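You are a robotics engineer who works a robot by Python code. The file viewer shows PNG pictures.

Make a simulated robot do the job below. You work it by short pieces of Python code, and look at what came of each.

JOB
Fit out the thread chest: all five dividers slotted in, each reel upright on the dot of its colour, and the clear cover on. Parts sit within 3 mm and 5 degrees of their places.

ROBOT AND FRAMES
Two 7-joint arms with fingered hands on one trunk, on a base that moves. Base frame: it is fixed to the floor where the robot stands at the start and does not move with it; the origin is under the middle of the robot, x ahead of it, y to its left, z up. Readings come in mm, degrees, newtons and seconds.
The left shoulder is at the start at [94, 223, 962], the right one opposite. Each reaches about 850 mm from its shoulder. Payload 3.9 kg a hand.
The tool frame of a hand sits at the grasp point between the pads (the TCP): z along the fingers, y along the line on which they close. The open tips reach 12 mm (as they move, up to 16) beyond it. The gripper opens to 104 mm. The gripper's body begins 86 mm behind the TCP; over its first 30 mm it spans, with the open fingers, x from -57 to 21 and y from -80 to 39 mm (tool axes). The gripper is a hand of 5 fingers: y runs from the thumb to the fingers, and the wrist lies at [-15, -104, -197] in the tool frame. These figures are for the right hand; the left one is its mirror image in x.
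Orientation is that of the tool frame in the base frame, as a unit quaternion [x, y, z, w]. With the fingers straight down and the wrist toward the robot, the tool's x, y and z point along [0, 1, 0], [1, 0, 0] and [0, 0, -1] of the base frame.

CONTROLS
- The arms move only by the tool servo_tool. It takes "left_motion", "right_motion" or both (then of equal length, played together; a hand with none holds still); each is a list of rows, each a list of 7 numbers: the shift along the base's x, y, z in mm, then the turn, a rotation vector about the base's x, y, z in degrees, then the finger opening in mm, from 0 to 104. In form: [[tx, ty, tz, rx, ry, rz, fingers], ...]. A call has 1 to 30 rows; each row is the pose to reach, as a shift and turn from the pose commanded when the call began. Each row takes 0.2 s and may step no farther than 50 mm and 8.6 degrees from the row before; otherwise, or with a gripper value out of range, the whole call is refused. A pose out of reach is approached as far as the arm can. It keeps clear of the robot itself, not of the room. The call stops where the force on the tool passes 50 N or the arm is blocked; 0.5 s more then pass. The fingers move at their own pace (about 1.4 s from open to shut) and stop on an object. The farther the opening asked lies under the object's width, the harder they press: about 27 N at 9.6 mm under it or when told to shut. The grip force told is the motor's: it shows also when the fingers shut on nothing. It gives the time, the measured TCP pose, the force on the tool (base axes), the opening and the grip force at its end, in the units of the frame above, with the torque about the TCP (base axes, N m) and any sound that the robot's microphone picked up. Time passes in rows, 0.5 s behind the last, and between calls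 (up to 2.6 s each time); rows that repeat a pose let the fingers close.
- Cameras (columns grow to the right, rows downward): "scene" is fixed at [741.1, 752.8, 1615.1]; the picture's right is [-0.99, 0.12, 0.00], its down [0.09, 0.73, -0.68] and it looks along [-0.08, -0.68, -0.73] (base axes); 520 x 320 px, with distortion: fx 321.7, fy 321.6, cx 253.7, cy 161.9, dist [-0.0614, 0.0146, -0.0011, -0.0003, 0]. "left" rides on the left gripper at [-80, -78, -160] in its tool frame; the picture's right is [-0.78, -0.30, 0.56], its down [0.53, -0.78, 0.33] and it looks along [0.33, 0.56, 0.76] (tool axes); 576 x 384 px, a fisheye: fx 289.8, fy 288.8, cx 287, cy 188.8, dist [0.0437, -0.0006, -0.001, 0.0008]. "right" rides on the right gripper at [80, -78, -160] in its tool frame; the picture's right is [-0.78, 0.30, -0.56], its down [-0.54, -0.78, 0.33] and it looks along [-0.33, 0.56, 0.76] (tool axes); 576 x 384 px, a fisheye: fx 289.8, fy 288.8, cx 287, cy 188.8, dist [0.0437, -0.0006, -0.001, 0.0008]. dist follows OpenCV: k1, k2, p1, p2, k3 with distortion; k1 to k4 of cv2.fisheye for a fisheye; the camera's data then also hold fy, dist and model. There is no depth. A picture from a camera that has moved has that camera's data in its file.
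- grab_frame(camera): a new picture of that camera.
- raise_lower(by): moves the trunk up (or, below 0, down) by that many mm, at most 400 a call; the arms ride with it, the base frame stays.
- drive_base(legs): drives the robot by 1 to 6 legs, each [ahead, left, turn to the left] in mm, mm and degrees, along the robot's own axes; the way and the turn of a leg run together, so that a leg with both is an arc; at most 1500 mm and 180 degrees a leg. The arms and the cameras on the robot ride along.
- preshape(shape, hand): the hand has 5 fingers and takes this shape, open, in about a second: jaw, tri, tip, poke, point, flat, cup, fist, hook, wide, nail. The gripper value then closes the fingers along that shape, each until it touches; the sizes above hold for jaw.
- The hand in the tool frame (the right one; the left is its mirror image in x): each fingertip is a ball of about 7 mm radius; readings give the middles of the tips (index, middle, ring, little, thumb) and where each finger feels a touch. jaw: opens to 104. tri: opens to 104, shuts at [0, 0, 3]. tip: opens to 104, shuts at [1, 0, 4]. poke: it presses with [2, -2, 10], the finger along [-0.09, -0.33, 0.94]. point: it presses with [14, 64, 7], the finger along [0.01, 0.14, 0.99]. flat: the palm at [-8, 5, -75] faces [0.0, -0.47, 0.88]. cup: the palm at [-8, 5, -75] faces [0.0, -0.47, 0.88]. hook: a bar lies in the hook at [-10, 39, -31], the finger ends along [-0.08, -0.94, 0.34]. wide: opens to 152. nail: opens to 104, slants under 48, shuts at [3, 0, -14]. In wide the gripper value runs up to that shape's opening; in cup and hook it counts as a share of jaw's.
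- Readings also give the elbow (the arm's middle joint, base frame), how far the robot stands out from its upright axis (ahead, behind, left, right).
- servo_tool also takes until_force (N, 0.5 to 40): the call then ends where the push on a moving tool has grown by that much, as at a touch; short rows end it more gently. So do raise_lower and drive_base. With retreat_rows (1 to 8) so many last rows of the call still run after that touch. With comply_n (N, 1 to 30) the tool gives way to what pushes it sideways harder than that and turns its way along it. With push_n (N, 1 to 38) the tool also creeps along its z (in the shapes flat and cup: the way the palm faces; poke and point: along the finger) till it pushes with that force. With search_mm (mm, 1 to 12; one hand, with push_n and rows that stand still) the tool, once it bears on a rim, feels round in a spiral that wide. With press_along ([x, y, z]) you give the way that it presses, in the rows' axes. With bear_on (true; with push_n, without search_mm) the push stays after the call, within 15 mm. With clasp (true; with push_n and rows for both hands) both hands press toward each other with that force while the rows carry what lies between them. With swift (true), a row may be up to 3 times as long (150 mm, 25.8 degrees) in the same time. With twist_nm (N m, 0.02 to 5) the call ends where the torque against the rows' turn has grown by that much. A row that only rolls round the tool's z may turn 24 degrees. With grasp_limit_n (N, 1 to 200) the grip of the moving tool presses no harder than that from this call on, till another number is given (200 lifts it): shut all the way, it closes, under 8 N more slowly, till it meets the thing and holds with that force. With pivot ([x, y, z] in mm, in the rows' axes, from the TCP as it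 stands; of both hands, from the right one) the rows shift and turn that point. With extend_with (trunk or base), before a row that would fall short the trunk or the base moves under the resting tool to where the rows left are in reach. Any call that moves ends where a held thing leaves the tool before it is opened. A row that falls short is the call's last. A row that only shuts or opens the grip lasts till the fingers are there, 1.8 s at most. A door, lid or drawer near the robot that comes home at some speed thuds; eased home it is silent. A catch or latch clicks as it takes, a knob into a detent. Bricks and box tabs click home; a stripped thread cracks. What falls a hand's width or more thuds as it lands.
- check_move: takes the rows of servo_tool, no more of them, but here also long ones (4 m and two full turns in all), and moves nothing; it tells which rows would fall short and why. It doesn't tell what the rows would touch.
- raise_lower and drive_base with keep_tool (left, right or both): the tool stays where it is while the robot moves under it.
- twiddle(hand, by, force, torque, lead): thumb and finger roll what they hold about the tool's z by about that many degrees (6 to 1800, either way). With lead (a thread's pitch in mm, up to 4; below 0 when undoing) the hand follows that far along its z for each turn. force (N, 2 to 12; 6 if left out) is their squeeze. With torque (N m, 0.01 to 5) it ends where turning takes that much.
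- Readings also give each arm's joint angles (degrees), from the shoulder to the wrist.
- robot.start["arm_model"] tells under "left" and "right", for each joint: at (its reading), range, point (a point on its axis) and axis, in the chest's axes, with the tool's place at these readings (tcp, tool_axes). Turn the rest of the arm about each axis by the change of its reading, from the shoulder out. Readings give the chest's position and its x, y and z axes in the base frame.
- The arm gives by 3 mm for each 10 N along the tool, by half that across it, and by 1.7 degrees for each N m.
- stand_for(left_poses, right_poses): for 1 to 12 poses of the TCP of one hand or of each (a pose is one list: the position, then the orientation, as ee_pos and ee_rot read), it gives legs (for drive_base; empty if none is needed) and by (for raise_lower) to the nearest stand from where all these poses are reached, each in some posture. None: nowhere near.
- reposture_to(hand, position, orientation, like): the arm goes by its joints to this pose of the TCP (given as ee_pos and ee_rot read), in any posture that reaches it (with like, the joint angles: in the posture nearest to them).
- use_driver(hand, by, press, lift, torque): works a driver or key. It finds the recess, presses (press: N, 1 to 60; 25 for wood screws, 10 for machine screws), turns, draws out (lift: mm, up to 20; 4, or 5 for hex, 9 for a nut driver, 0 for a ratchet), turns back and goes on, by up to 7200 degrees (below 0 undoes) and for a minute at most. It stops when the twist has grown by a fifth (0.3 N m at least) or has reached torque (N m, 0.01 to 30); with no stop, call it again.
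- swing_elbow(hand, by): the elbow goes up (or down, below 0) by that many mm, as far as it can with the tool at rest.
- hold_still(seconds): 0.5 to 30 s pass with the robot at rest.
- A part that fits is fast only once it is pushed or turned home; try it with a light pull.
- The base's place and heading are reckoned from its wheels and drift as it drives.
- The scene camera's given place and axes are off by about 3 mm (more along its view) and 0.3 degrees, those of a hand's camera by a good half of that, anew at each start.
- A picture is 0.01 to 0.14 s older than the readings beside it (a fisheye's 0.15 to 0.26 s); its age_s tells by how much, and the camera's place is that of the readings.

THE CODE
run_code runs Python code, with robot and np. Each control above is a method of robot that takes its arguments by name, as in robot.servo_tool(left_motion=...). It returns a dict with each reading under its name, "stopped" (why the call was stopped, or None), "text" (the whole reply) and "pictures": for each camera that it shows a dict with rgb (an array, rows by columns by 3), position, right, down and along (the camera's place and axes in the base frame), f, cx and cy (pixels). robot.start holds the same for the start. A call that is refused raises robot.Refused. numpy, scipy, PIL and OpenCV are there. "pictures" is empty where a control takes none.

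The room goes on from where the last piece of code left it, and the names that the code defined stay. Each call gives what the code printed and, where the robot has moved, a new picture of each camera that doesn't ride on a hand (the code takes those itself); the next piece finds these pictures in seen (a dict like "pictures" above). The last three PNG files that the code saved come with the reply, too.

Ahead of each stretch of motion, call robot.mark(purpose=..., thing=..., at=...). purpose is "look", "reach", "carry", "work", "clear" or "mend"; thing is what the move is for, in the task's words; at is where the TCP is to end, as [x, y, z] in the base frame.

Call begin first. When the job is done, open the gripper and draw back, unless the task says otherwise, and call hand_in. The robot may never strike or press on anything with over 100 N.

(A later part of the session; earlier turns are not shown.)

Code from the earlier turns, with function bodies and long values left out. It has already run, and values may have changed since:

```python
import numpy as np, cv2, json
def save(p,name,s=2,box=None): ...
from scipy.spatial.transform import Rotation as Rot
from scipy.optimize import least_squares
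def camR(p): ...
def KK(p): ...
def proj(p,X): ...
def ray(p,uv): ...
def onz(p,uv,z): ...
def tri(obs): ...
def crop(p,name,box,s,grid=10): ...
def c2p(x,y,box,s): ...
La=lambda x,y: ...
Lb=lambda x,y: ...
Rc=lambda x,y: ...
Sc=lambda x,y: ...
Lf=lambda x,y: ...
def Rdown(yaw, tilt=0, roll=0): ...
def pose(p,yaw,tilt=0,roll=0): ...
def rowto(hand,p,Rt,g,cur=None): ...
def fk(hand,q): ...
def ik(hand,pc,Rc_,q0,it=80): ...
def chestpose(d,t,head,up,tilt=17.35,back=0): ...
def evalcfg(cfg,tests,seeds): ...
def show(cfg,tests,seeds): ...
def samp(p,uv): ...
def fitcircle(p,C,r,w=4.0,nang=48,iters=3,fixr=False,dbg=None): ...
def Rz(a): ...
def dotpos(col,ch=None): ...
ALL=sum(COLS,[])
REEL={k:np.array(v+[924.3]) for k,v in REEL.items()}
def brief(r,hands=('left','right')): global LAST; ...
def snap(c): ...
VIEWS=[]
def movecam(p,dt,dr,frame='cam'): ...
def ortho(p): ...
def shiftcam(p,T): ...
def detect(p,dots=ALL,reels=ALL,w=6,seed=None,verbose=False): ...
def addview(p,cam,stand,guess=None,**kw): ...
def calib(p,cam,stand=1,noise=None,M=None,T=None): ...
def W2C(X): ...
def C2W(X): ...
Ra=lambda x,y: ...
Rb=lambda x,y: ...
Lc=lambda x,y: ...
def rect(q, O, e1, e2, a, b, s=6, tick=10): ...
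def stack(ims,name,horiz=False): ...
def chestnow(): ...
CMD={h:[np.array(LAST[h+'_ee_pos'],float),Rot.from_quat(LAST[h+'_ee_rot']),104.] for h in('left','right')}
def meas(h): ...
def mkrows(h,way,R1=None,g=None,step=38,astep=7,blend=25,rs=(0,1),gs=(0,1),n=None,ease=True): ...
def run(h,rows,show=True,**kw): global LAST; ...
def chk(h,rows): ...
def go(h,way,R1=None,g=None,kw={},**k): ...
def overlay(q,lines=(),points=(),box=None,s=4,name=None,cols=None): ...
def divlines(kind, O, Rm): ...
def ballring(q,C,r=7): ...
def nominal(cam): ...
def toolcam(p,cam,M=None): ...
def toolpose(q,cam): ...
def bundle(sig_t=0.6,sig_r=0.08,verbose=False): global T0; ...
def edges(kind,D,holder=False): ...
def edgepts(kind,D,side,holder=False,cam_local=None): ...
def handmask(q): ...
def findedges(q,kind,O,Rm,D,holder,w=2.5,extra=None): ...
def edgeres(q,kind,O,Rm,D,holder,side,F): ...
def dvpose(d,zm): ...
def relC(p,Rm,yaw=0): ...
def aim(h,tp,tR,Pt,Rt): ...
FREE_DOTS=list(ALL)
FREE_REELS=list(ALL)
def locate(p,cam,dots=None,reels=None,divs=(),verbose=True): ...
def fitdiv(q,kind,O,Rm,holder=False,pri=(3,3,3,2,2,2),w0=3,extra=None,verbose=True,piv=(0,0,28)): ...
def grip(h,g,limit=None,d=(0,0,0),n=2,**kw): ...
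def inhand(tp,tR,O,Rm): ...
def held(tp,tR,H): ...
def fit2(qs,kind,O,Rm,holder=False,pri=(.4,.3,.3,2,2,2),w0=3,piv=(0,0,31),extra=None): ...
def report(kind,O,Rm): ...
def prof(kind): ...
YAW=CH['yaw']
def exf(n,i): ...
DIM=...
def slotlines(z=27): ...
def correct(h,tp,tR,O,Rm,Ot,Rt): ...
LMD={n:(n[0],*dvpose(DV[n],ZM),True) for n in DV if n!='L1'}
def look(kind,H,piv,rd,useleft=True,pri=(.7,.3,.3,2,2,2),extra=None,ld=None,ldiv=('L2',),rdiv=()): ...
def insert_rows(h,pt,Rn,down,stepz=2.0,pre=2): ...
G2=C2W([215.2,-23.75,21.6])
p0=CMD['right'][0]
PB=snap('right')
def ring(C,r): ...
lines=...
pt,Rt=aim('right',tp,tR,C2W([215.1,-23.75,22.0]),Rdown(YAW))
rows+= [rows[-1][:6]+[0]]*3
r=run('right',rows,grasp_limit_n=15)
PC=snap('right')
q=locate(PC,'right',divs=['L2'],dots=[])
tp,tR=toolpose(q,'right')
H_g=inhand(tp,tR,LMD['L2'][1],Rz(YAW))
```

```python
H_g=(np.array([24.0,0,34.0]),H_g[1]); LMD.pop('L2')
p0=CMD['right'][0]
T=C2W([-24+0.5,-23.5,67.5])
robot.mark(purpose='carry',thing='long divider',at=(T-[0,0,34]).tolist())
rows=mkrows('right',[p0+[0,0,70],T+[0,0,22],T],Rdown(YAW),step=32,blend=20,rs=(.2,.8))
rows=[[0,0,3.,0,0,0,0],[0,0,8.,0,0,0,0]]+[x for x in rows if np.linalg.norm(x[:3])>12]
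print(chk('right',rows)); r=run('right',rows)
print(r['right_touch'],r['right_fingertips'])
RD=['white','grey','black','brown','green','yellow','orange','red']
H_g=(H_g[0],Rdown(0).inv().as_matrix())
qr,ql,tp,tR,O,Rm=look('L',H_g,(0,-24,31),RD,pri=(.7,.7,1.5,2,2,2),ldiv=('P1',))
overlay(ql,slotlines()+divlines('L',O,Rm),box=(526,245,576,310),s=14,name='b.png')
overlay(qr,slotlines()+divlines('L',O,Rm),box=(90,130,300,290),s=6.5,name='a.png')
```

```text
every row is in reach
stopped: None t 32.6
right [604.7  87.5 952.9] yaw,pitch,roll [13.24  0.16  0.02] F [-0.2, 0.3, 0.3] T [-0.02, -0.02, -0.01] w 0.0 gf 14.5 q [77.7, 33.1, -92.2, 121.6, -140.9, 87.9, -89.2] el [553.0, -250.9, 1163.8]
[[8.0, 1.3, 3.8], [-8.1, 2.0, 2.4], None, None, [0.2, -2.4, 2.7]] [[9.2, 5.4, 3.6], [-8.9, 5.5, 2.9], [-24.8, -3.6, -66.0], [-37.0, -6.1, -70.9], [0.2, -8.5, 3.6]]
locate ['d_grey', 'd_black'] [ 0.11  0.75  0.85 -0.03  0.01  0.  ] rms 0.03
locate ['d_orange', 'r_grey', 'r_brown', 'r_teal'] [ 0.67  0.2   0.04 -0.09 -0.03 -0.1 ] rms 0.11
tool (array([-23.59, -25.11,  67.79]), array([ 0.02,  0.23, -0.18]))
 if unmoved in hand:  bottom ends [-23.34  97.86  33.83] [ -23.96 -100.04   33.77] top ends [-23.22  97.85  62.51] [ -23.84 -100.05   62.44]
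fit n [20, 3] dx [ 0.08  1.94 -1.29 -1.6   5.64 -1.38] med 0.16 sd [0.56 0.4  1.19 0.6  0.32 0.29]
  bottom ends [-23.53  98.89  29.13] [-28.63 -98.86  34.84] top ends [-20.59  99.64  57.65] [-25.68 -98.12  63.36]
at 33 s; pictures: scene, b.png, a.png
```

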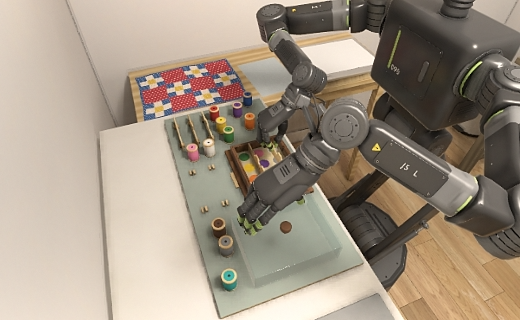

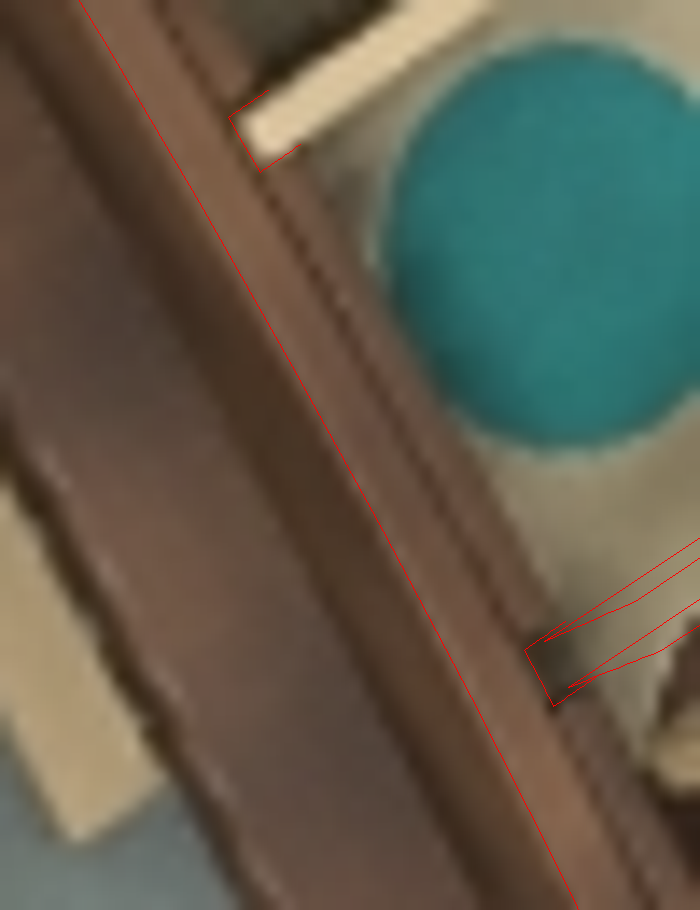

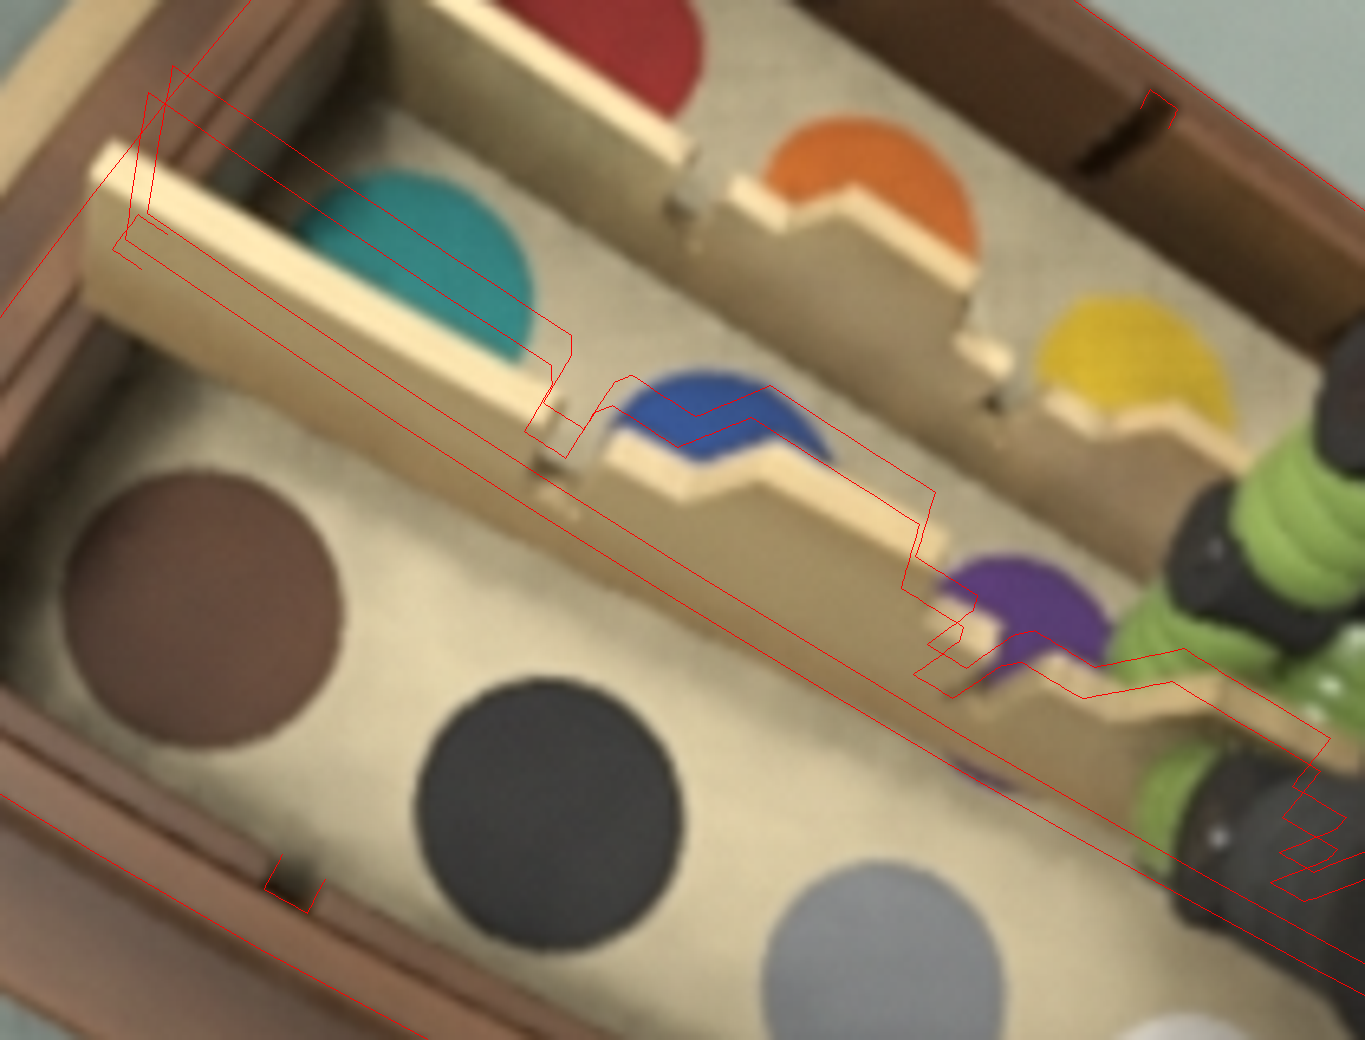

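```python
def arcpts(q,C,r,w,nang=48):
    H,Wd=q['rgb'].shape[:2]
    ang=np.linspace(0,2*np.pi,nang,endpoint=False); rr=np.linspace(r-w,r+w,41); D=np.c_[np.cos(ang),np.sin(ang),0*ang]
    X=C+D[:,None,:]*rr[None,:,None]; uv=proj(q,X.reshape(-1,3)); col=samp(q,uv).reshape(nang,41,3); uv=uv.reshape(nang,41,2)
    ok=((uv[...,0]>1)&(uv[...,0]<Wd-2)&(uv[...,1]>1)&(uv[...,1]<H-2)).all(1)
    return col,uv,ok
REFCOL={}
for c in ALL:
    REFCOL[c]=np.median(samp(VIEWS[0]['q'],proj(VIEWS[0]['q'],ring(dotpos(c),8))),0)
def chroma(c): return np.array(c)/(np.sum(c,-1,keepdims=True)+30)
def dotedges(q,col_,w=2.5,top=False):
    C=REEL[col_] if top else dotpos(col_); r=12.0 if top else 16.6
    col,uv,ok=arcpts(q,C,r,w); out=[]
    for i in np.where(ok)[0]:
        ci,co=col[i,:5].mean(0),col[i,-5:].mean(0); dv=co-ci
        if np.linalg.norm(dv)<28: continue
        if np.abs(chroma(ci)-chroma(REFCOL[col_])).max()>0.075: continue
        if col_=='white' and (ci[2]<co[2]+15): continue
        if col_ in('grey','black','brown') and ci.sum()>co.sum(): continue
        if top:
            if not(co[0]>=co[1]-2 and 0.5<co[2]/co[0]<0.85): continue
        elif not(co[0]>=co[1]-3 and co[0]<co[1]*1.12 and 0.68<co[2]/co[0]<0.9 and co[0]>70): continue
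        t=(col[i]-ci)@dv/(dv@dv); k=np.where((t[:-1]<.5)&(t[1:]>=.5))[0]
        if len(k)!=1 or np.abs(t[:6]).max()>.15 or np.abs(t[-6:]-1).max()>.15: continue
        k=k[0]; f=(0.5-t[k])/(t[k+1]-t[k]); out.append(uv[i,k]*(1-f)+uv[i,k+1]*f)
    return C,r,np.array(out).reshape(-1,2)
def locate(p,cam,dots=None,reels=None,divs=(),verbose=True,pri=(1.3,0.12)):
    ortho(p); samp(p,np.zeros((1,2))); p['_m']=handmask(p)
    q0=calib(p,cam); q=q0; x=np.zeros(8)
    for it in range(3):
        w=(4.5,3,2.5)[it]
        E=[(c,0,*dotedges(q,c,w)) for c in (FREE_DOTS if dots is None else dots)]+[(c,1,*dotedges(q,c,min(w,3.2),True)) for c in (FREE_REELS if reels is None else reels)]
        E=[e for e in E if len(e[4])>=8]
        FS=[(LMD[n],*findedges(q,LMD[n][0],LMD[n][1],LMD[n][2],DIM,LMD[n][3],w=2 if it<2 else 1.5)) for n in divs] if (it>0 or not E) else []
        def rs(x):
            q=movecam(q0,x[:3],x[3:6]); o=[x[:3]/pri[0],x[3:6]/pri[1],x[6:]/0.15]
            for c,top,C,r,uv in E: o.append((np.linalg.norm(onz(q,uv,C[2])-C,axis=1)-r-x[6+top])/(0.3 if top else 0.2))
            for (k,O,Rm,hd),s,F in FS: o.append(edgeres(q,k,O,Rm,DIM,hd,s,F)/1.0)
            return np.concatenate(o)
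        so=least_squares(rs,x,loss='cauchy' if it else 'soft_l1',f_scale=1.5 if it else 2); x=so.x; q=movecam(q0,x[:3],x[3:6])
    if verbose: print('locate',' '.join(('r_' if e[1] else '')+e[0]+':%d'%len(e[4]) for e in E),x.round(2),'med',np.median(abs(so.fun[8:])).round(2) if len(so.fun)>8 else None,'sd',np.sqrt(np.diag(np.linalg.inv(so.jac.T@so.jac)))[:6].round(2))
    return q
def gradimg(q):
    im=np.asarray(q['rgb']).astype(float); gx=np.stack([cv2.Sobel(cv2.GaussianBlur(im[...,c],(0,0),.8),cv2.CV_64F,1,0)/8 for c in range(3)],-1); gy=np.stack([cv2.Sobel(cv2.GaussianBlur(im[...,c],(0,0),.8),cv2.CV_64F,0,1)/8 for c in range(3)],-1)
    return gx,gy
def coarse(q,kind,O,Rm,piv,vmin):
    gx,gy=gradimg(q); piv=np.array(piv,float); side=np.sign(((q['position']-O)@Rm)[0])
    X,Tn,tag=edgepts(kind,DIM,side); k=(X[:,1]>vmin)&(((tag[:,2]==1))|((tag[:,0]==0)&(tag[:,1]>=0))); X=X[k];Tn=Tn[k]; best=[]
    for yz in np.arange(-8,8.1,.4):
        for ty in(-4,-2,0,2,4):
            for rx in(-1.5,0,1.5):
                Rn=Rm@cv2.Rodrigues(np.radians([rx,ty,yz]))[0]; On=O+Rm@piv-Rn@piv
                uv=proj(q,On+X@Rn.T); tv=proj(q,On+(X+Tn*.5)@Rn.T)-uv; tv/=np.linalg.norm(tv,axis=1)[:,None]
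                ui=np.clip(np.round(uv).astype(int),0,[575,383]); g=np.linalg.norm(-gx[ui[:,1],ui[:,0]]*tv[:,1:]+gy[ui[:,1],ui[:,0]]*tv[:,:1],axis=1)
                best.append((np.sqrt(np.minimum(g,40)).mean(),rx,ty,yz))
    b=max(best); print('coarse',np.round(b,2))
    return np.array(b[1:])
def fit2(qs,kind,O,Rm,holder=False,pri=(.4,.3,.3,2,2,2),w0=3,piv=(0,0,31),extra=None,x0=None):
    x=np.zeros(6); piv=np.array(piv,float); xp=np.zeros(6)
    if x0 is not None: x[3:]=x0; xp[5]=x0[2]
    def ps(x):
        Rn=Rm@cv2.Rodrigues(np.radians(x[3:]))[0]; return O+Rm@(x[:3]+piv)-Rn@piv,Rn
    for w in(w0,w0,2,1.5,1.3):
        FS=[(q,*findedges(q,kind,*ps(x),DIM,holder,w=w,extra=extra)) for q in qs]
        so=least_squares(lambda x:np.r_[np.concatenate([edgeres(q,kind,*ps(x),DIM,holder,s,F) for q,s,F in FS])/.25,(x-xp)/np.array(pri)],x,loss='soft_l1',f_scale=1); x=so.x
    print('fit n',[len(f[2]) for f in FS],'dx',x.round(2),'med',(np.median(abs(so.fun[:-6]))*.25).round(2),'sd',np.sqrt(np.diag(np.linalg.inv(so.jac.T@so.jac))).round(2))
    return ps(x)
def look(kind,H,piv,rd=None,useleft=True,pri=(.7,.3,.3,2,2,2),extra=None,ld=None,ldiv=(),rdiv=(),search=False):
    pr=snap('right'); qr=locate(pr,'right',dots=rd,divs=rdiv); qs=[qr]; ql=None
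    if useleft:
        pl=snap('left'); ql=locate(pl,'left',dots=ld,divs=[d for d in ldiv if d in LMD]); ql['_m']=np.zeros((384,576),bool); qs.append(ql)
    tp,tR=toolpose(qr,'right'); print('tool',relC(tp,tR))
    O0,R0_=held(tp,tR,H); print(' if unmoved in hand:',end=''); report(kind,O0,R0_)
    x0=coarse(qr,kind,O0,R0_,piv,piv[1]+12) if search else None
    O,Rm=fit2(qs,kind,O0,R0_,piv=piv,pri=pri,extra=extra,x0=x0); report(kind,O,Rm)
    return qr,ql,tp,tR,O,Rm
qr,ql,tp,tR,O,Rm=look('L',H_g,(0,-24,31),None,pri=(.7,.7,1.5,2,2,2),search=True)
overlay(ql,slotlines()+divlines('L',O,Rm),box=(526,265,576,330),s=14,name='b.png')
overlay(qr,slotlines()+divlines('L',O,Rm),box=(90,130,300,290),s=6.5,name='a.png')
```

```text
locate white:47 grey:41 black:48 brown:36 purple:13 blue:14 teal:19 yellow:12 orange:11 red:8 r_black:28 r_pink:21 [-0.41  1.46  1.16  0.1   0.12  0.05  0.26  0.08] med 0.4 sd [0.18 0.11 0.08 0.02 0.03 0.02]
locate teal:24 r_grey:48 r_brown:48 r_teal:48 [ 0.66 -0.23 -0.61 -0.15 -0.06 -0.03  0.2   0.26] med 0.44 sd [0.4  0.8  0.3  0.11 0.07 0.06]
tool (array([-23.65, -25.24,  67.28]), array([ 0.  ,  0.05, -0.19]))
 if unmoved in hand:  bottom ends [-23.28  97.71  33.28] [ -23.92 -100.19   33.27] top ends [-23.25  97.71  61.96] [ -23.9  -100.2    61.95]
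coarse [5.23 1.5  2.   4.8 ]
fit n [82, 0] dx [-1.38  0.05  3.92 -0.89  1.78  4.1 ] med 0.09 sd [0.47 0.1  1.07 0.46 0.15 0.21]
  bottom ends [-34.43  96.95  35.47] [ -20.86 -100.47   38.28] top ends [-33.53  97.42  64.12] [ -19.96 -100.     66.94]
at 33 s; pictures: b.png, a.png
```

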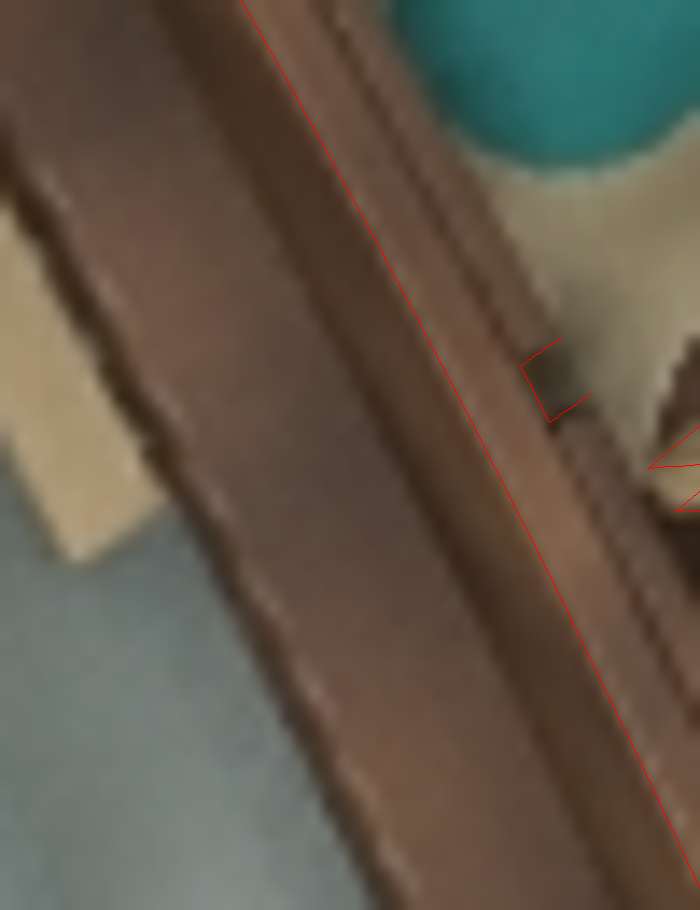

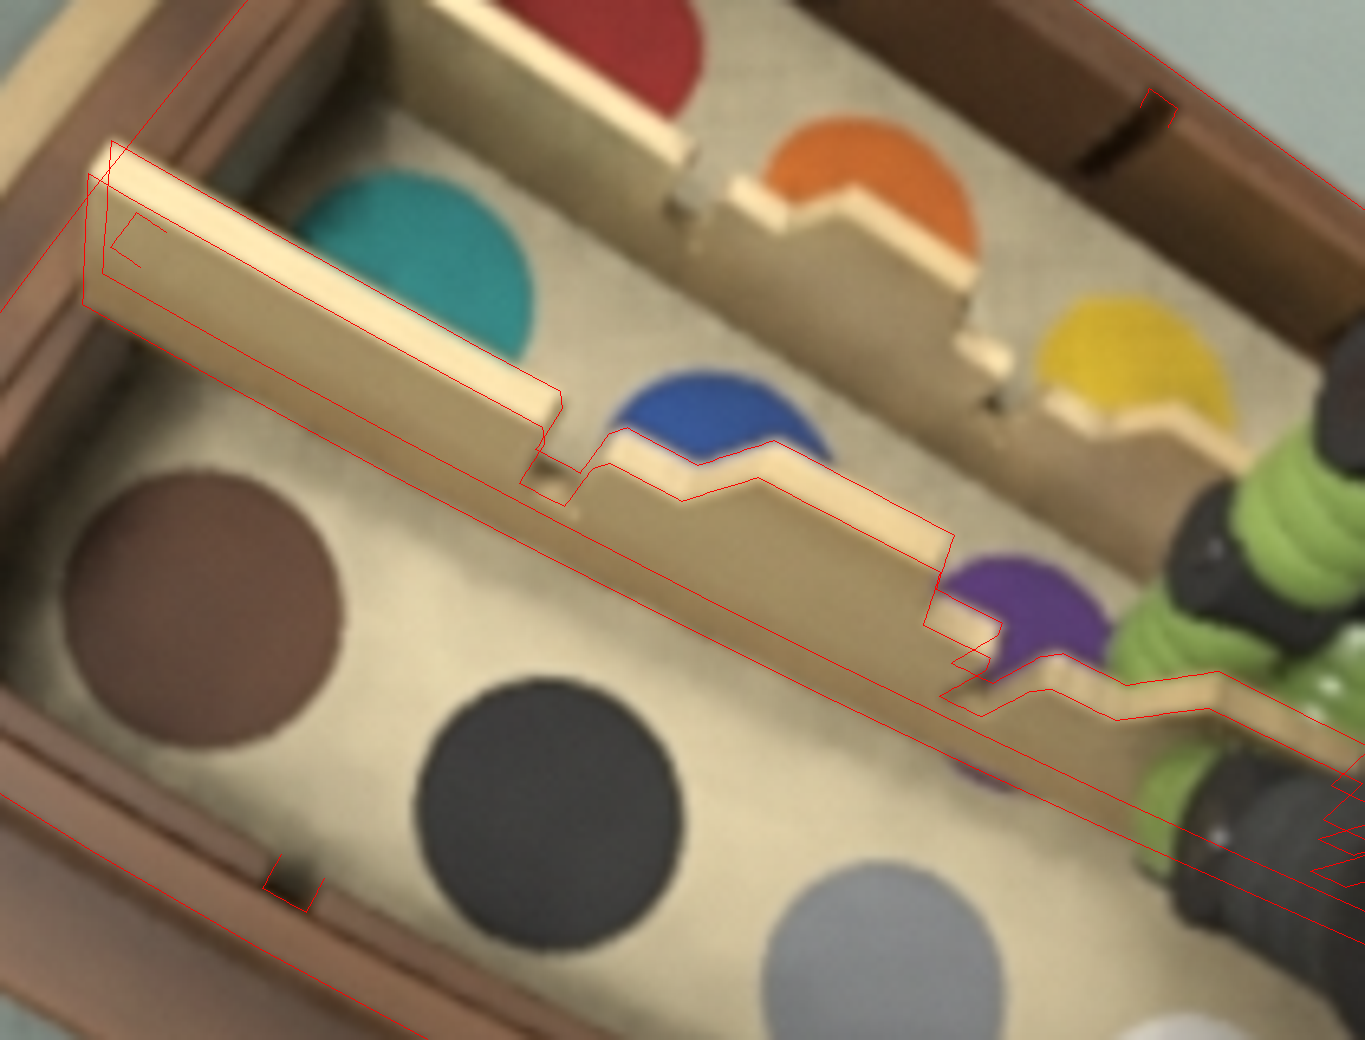

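```python
Hh=inhand(tp,tR,O,Rm); print(Hh[0])
pt,Rn=correct('right',tp,tR,O,Rm,C2W([-24,0,31.0]),Rz(YAW)@Rot.from_euler('x',-0.2,degrees=True).as_matrix())
r=go('right',[pt],Rn,n=4)
print(r['right_touch'],r['right_fingertips'])
qr,ql,tp,tR,O,Rm=look('L',Hh,(0,-24,31),None,pri=(.7,.4,1.0,2,2,2),search=True,ldiv=('P1',))
overlay(ql,slotlines()+divlines('L',O,Rm),box=(546,275,576,310),s=24,name='b.png')
overlay(qr,slotlines()+divlines('L',O,Rm),box=(90,130,300,290),s=6.5,name='a.png')
```

```text
[23.47 -4.05 30.41]
stopped: None t 33.7
right [605.2  88.6 946.3] yaw,pitch,roll [ 9.65 -1.67  0.51] F [-0.8, -0.3, 0.0] T [0.01, -0.01, 0.01] w 0.0 gf 14.8 q [76.4, 31.7, -93.1, 121.7, -144.5, 90.5, -84.5] el [552.5, -242.0, 1160.4]
[[7.4, 0.7, 4.2], [-8.3, 2.6, 2.5], None, None, [-0.3, -2.8, 3.1]] [[9.2, 5.4, 3.6], [-8.2, 6.8, 3.3], [-24.8, -3.6, -66.0], [-37.0, -6.1, -70.9], [0.2, -8.5, 3.6]]
locate white:45 grey:41 black:48 brown:36 purple:12 blue:8 teal:16 yellow:11 orange:12 red:10 r_black:35 r_pink:33 [ 1.96  1.14  0.06 -0.04 -0.21 -0.27  0.25  0.12] med 0.38 sd [0.18 0.08 0.08 0.02 0.03 0.02]
locate teal:24 r_grey:48 r_brown:48 r_teal:48 [ 0.95 -0.33 -0.96 -0.13 -0.05 -0.03  0.26  0.28] med 0.42 sd [0.4  0.76 0.31 0.1  0.07 0.06]
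tool (array([-23.14, -24.14,  62.03]), array([ 0.36, -1.65, -3.55]))
 if unmoved in hand:  bottom ends [-25.78  98.65  30.78] [-23.91 -99.24  32.6 ] top ends [-25.72  98.91  59.46] [-23.84 -98.97  61.28]
coarse [ 5.15  0.    0.   -0.4 ]
fit n [84, 6] dx [-0.06  0.26  0.43 -0.41  0.14 -0.55] med 0.12 sd [0.34 0.1  0.73 0.31 0.13 0.15]
  bottom ends [-24.74  98.68  30.33] [-24.76 -99.19  33.57] top ends [-24.61  99.15  59.  ] [-24.62 -98.72  62.24]
at 34 s; pictures: scene, b.png, a.png
```

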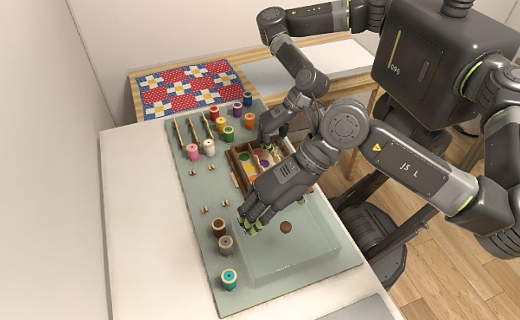

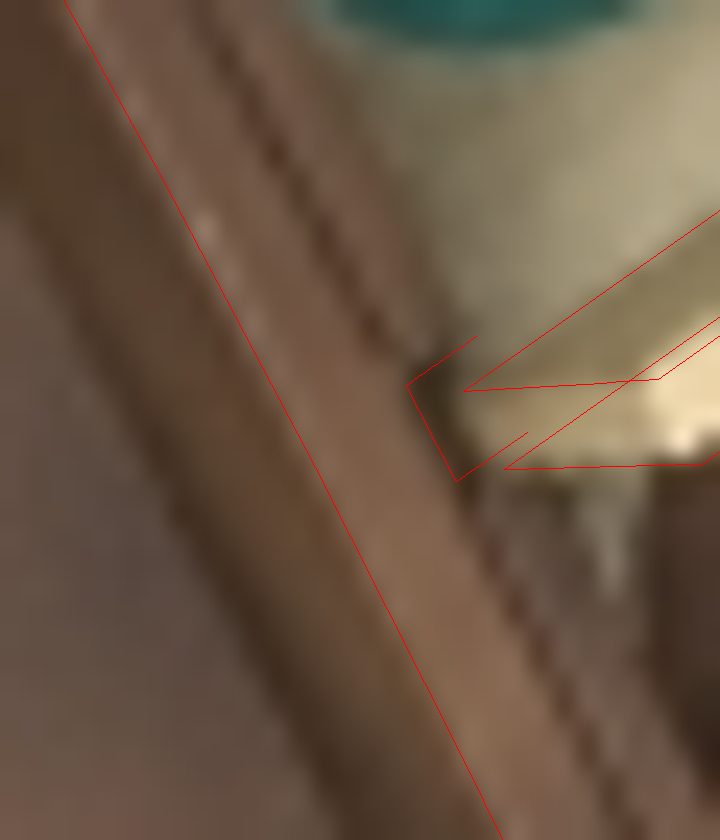

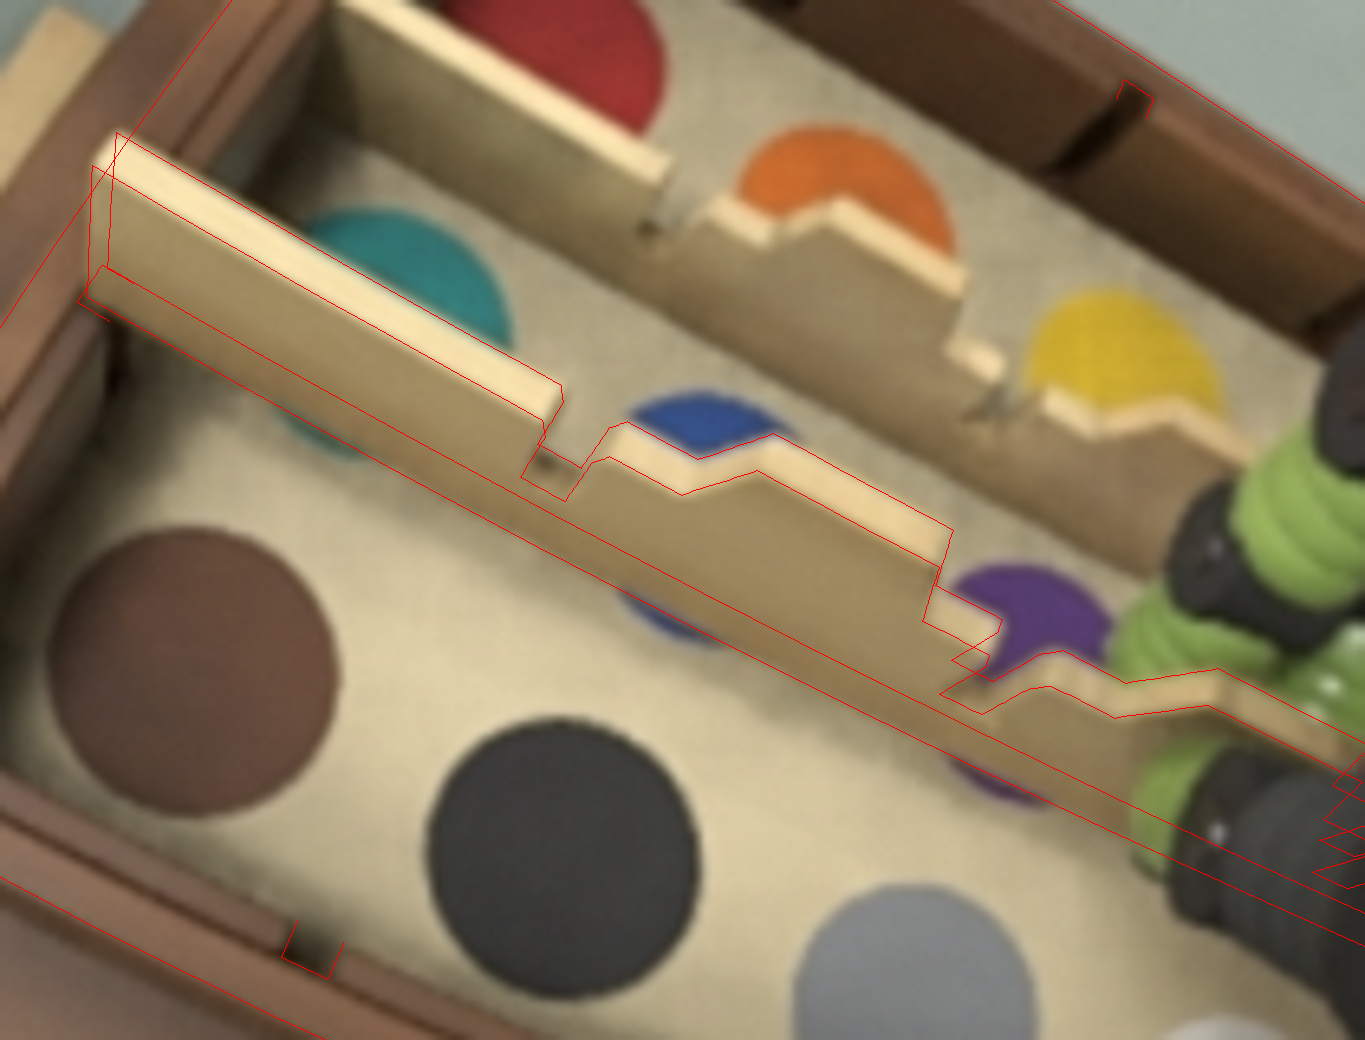

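```python
Hh=inhand(tp,tR,O,Rm)
pt,Rn=correct('right',tp,tR,O,Rm,C2W([-24.2,0,31.0]),Rz(YAW)@Rot.from_euler('x',-0.6,degrees=True).as_matrix())
print((pt-CMD['right'][0])@Rz(YAW))
r=run('right',insert_rows('right',pt,Rn,8.5),until_force=3)
print(r['right_touch'],r['right_fingertips'])
qr,ql,tp,tR,O,Rm=look('L',Hh,(0,-24,31),None,pri=(.7,.4,.7,2,2,2),extra=lambda X:(X[:,1]<90)|(X[:,2]>12),ldiv=('P1',))
overlay(ql,slotlines(),box=(546,275,576,310),s=24,name='b.png')
overlay(qr,slotlines(),box=(90,130,300,290),s=6.5,name='a.png')
```

```text
[ 0.41  0.08 -1.08]
stopped: stopped in row 7 (right hand): the force on the tool changed by as much as was asked; the commanded pose now lies on the row's line, as far along as the tool got t 35.8
right [606.1  88.8 938.1] yaw,pitch,roll [ 9.64 -1.86  0.82] F [0.7, -1.4, 0.0] T [-0.06, 0.0, -0.01] w 0.0 gf 14.8 q [75.5, 31.8, -93.7, 121.1, -145.8, 89.4, -84.1] el [552.9, -247.7, 1157.4]
[[8.7, 0.5, 3.7], [-10.1, 1.8, 3.9], None, None, [-0.2, -3.5, 3.5]] [[10.2, 4.8, 3.7], [-10.7, 7.1, 4.4], [-24.8, -3.6, -66.0], [-37.0, -6.1, -70.9], [0.2, -8.5, 3.6]]
locate white:44 grey:40 black:48 brown:38 purple:12 blue:9 teal:16 yellow:14 orange:9 red:9 r_black:28 r_pink:32 [ 0.47  0.28  0.32 -0.03 -0.07 -0.08  0.25  0.1 ] med 0.34 sd [0.15 0.08 0.07 0.02 0.03 0.02]
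locate teal:25 r_grey:48 r_brown:48 r_teal:48 [-0.26 -1.93 -0.57 -0.07 -0.08  0.05  0.3   0.28] med 0.43 sd [0.41 0.79 0.3  0.1  0.07 0.06]
tool (array([-21.59, -23.71,  52.34]), array([ 0.87, -1.98, -3.85]))
 if unmoved in hand:  bottom ends [-22.37  99.39  21.72] [-23.41 -98.51  23.21] top ends [-22.41  99.61  50.39] [-23.44 -98.29  51.89]
fit n [76, 5] dx [-0.26 -0.44  0.16  2.41  0.8   0.08] med 0.11 sd [0.28 0.08 0.59 0.3  0.12 0.15]
  bottom ends [-23.2  100.19  27.08] [-24.01 -97.6   20.23] top ends [-22.84  99.19  55.73] [-23.65 -98.59  48.89]
at 36 s; pictures: scene, b.png, a.png
```

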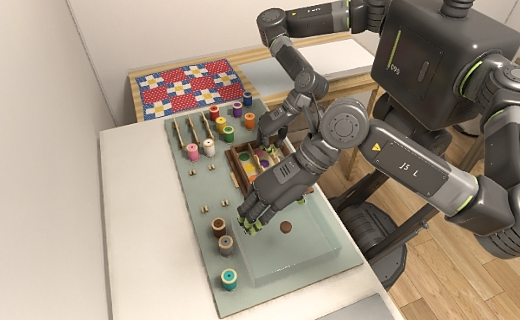

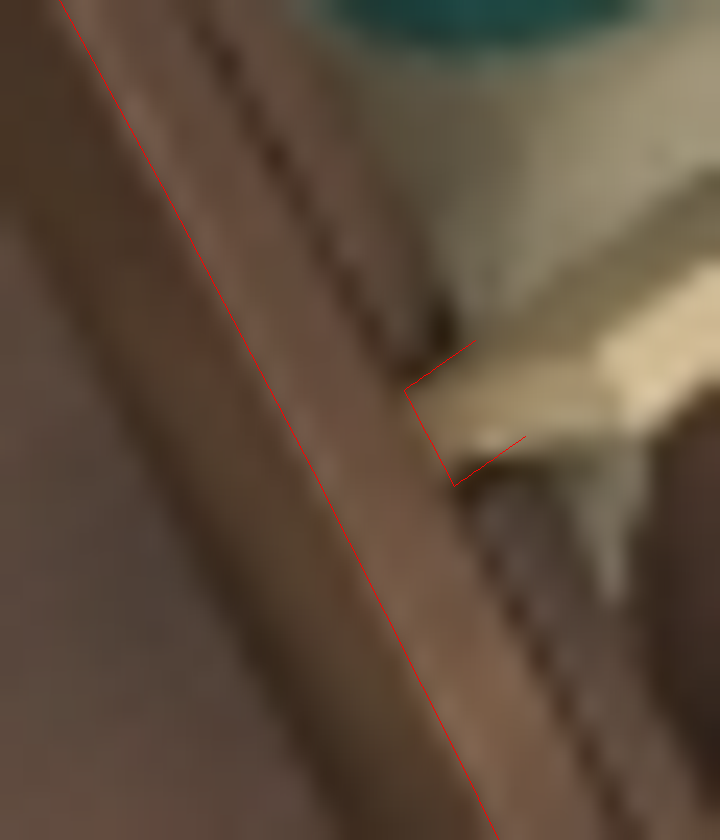

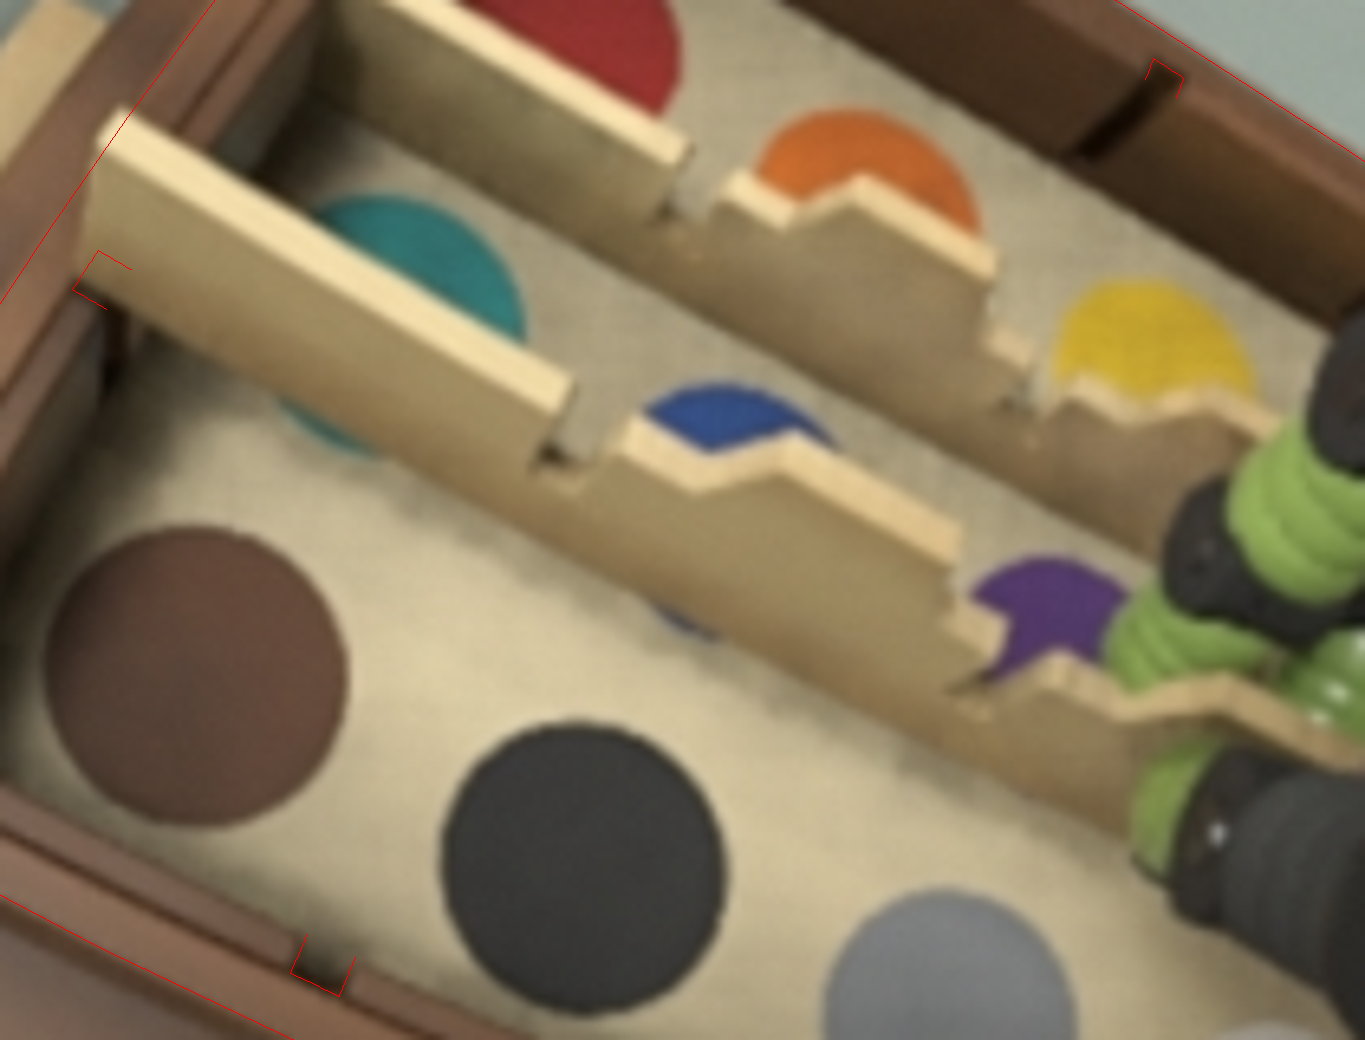

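```python
Hh=inhand(tp,tR,O,Rm)
d=Rz(YAW)@np.array([-0.7,-1.1,0]); rv=Rz(YAW)@np.array([-0.3,-0.3,0.1])
robot.mark(purpose='work',thing='long divider',at=(CMD['right'][0]+d-[0,0,22]).tolist())
rows=[[float(x) for x in np.r_[d*s,rv*s,0]] for s in(.5,1,1)]
r=run('right',rows)
print(r['right_touch'],r['right_fingertips'])
qr,ql,tp,tR,O,Rm=look('L',Hh,(0,-24,31),None,pri=(.7,.4,.7,2,2,2),extra=lambda X:(X[:,1]<90)|(X[:,2]>12),ldiv=('P1',))
overlay(ql,slotlines(),box=(546,275,576,310),s=24,name='b.png')
overlay(qr,slotlines(),box=(90,130,300,290),s=6.5,name='a.png')
```

```text
stopped: None t 36.7
right [605.4  88.8 938.4] yaw,pitch,roll [ 9.64 -2.34  0.78] F [0.9, -1.0, -1.1] T [0.0, 0.01, 0.02] w 0.0 gf 15.3 q [75.5, 31.9, -93.9, 121.6, -146.3, 89.9, -83.9] el [551.8, -248.9, 1154.6]
[[9.1, 1.1, 3.9], [-10.4, 2.0, 4.1], None, None, [0.4, -3.1, 3.4]] [[10.2, 4.8, 3.7], [-10.7, 7.1, 4.4], [-24.8, -3.6, -66.0], [-37.0, -6.1, -70.9], [0.2, -8.5, 3.6]]
locate white:45 grey:41 black:48 brown:37 purple:11 blue:10 teal:17 yellow:15 orange:10 red:11 r_black:33 r_pink:39 [ 1.53  0.09  0.6  -0.06 -0.05 -0.07  0.26  0.14] med 0.39 sd [0.16 0.08 0.08 0.02 0.03 0.02]
locate teal:24 r_grey:48 r_brown:48 r_teal:48 [ 1.06  1.02  0.67 -0.1  -0.18  0.07  0.24  0.3 ] med 0.44 sd [0.46 0.8  0.33 0.11 0.08 0.06]
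tool (array([-22.77, -22.7 ,  53.6 ]), array([ 0.74, -2.21, -3.76]))
 if unmoved in hand:  bottom ends [-24.48 101.13  28.02] [-24.97 -96.67  21.66] top ends [-24.23 100.21  56.68] [-24.72 -97.59  50.32]
fit n [81, 2] dx [-0.26  0.39  0.36  0.93  0.2   0.87] med 0.1 sd [0.3  0.08 0.6  0.32 0.12 0.16]
  bottom ends [-26.68 101.91  30.43] [-24.21 -95.74  20.83] top ends [-26.33 100.53  59.07] [-23.86 -97.13  49.48]
at 37 s; pictures: scene, b.png, a.png
```

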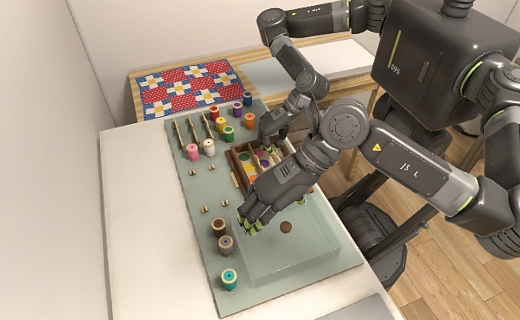

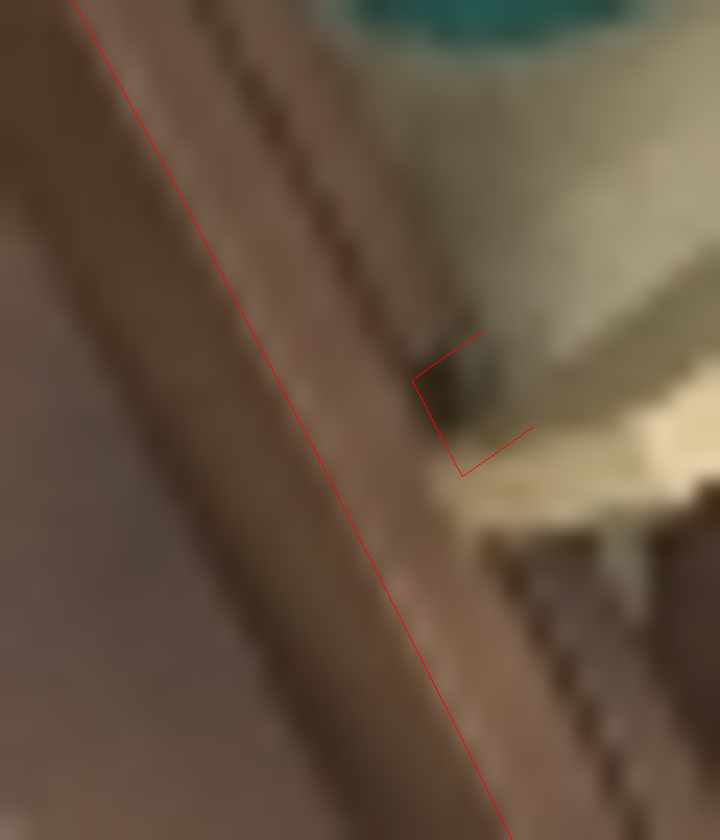

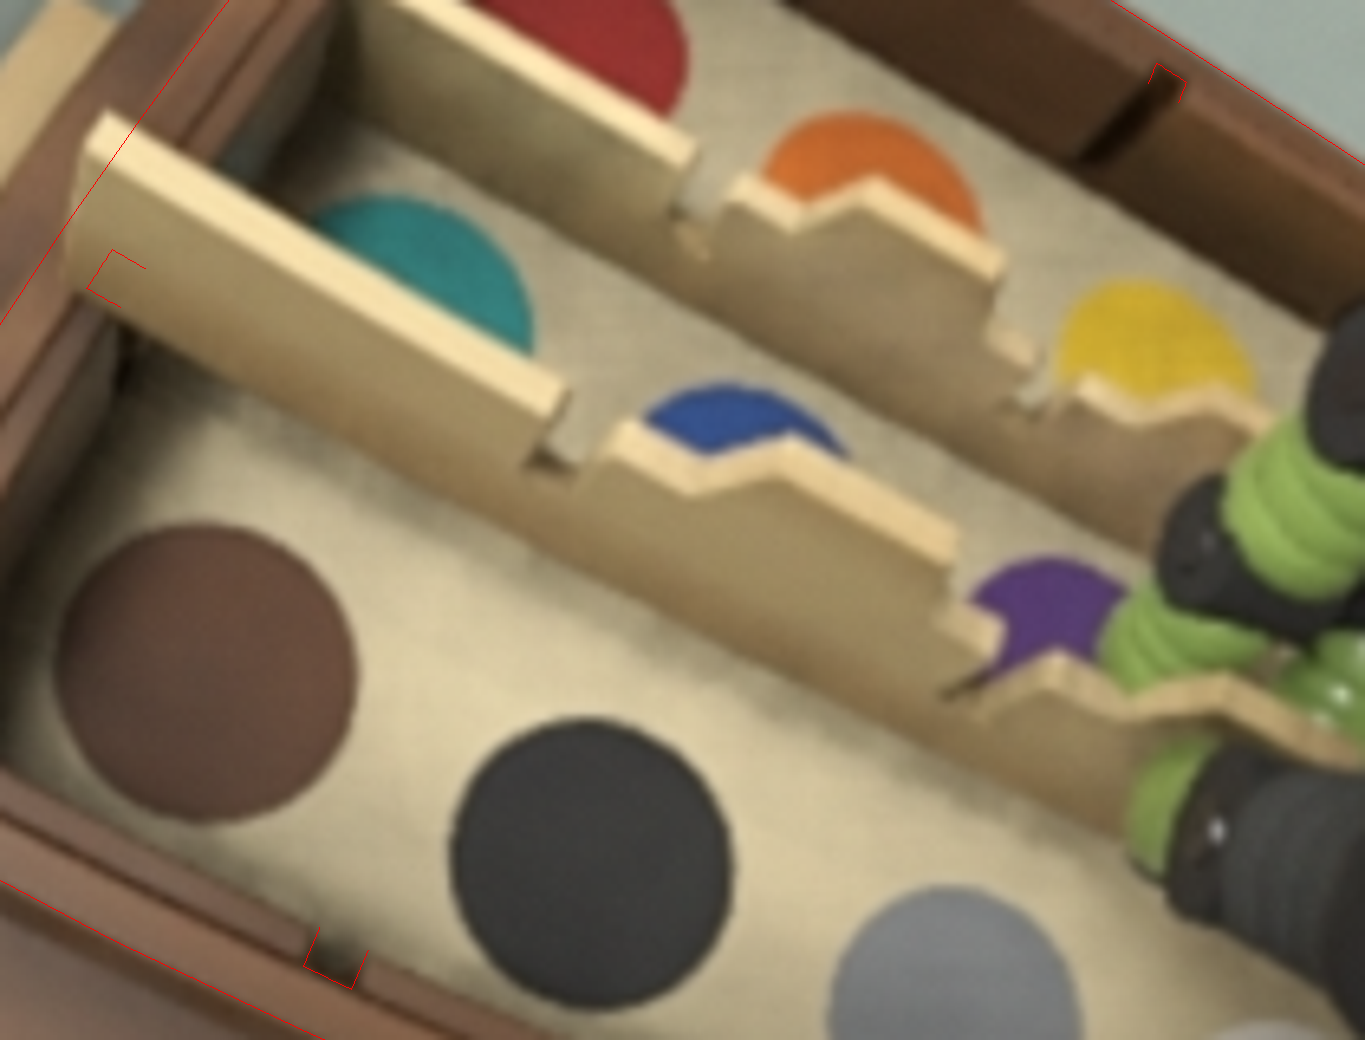

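```python
def pivrow(h,tp,piv,rvC,dC,g=0):
    dR=Rot.from_rotvec(Rz(YAW)@np.array(rvC,float),degrees=True)
    d=piv+dR.apply(tp-piv)+Rz(YAW)@np.array(dC,float)-tp
    return [float(x) for x in np.r_[d,dR.as_rotvec(degrees=True),g]]
Hh=inhand(tp,tR,O,Rm)
piv=O+Rm@[0,-99,0]
rows=[pivrow('right',tp,piv,[-0.3*s,0,-0.65*s],[0,-3.0*s,0]) for s in(.4,.8,1,1)]
r=run('right',rows)
print(r['right_touch'],r['right_fingertips'])
qr,ql,tp,tR,O,Rm=look('L',Hh,(0,-24,31),None,pri=(.7,.4,.7,2,2,2),extra=lambda X:(X[:,1]<90)|(X[:,2]>12),ldiv=('P1',))
overlay(ql,slotlines(),box=(546,275,576,310),s=24,name='b.png')
overlay(qr,slotlines(),box=(90,130,300,290),s=6.5,name='a.png')
```

```text
stopped: None t 37.7
right [607.7  86.3 937.8] yaw,pitch,roll [ 9.16 -2.18  0.8 ] F [-0.2, 1.7, 0.7] T [0.02, 0.01, 0.03] w 0.0 gf 15.0 q [75.5, 32.2, -93.9, 121.5, -146.3, 89.9, -83.7] el [550.5, -246.8, 1154.3]
[[9.8, 0.8, 5.0], [-10.2, 1.8, 4.3], None, None, [1.1, -2.9, 2.5]] [[10.2, 4.8, 3.7], [-10.7, 7.1, 4.4], [-24.8, -3.6, -66.0], [-37.0, -6.1, -70.9], [0.2, -8.5, 3.6]]
locate white:44 grey:38 black:48 brown:36 purple:12 blue:9 teal:15 yellow:11 orange:8 red:10 r_black:34 r_pink:38 [ 0.81  2.62  0.38  0.05 -0.    0.04  0.26  0.11] med 0.32 sd [0.15 0.08 0.07 0.02 0.03 0.02]
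locate teal:24 r_grey:48 r_brown:48 r_teal:48 [ 0.96  0.41  1.05 -0.14 -0.12  0.11  0.26  0.29] med 0.42 sd [0.45 0.86 0.33 0.11 0.08 0.07]
tool (array([-21.76, -26.33,  53.01]), array([ 0.63, -2.38, -4.26]))
 if unmoved in hand:  bottom ends [-24.51  98.27  29.59] [-23.74 -99.41  20.38] top ends [-24.25  96.94  58.23] [ -23.48 -100.75   49.03]
fit n [84, 1] dx [-0.18  0.31  0.38 -0.35 -0.06 -0.41] med 0.11 sd [0.32 0.1  0.63 0.31 0.13 0.16]
  bottom ends [-23.78  98.41  29.22] [-24.41 -99.33  21.23] top ends [-23.55  97.25  57.88] [ -24.18 -100.49   49.88]
at 38 s; pictures: scene, b.png, a.png
```

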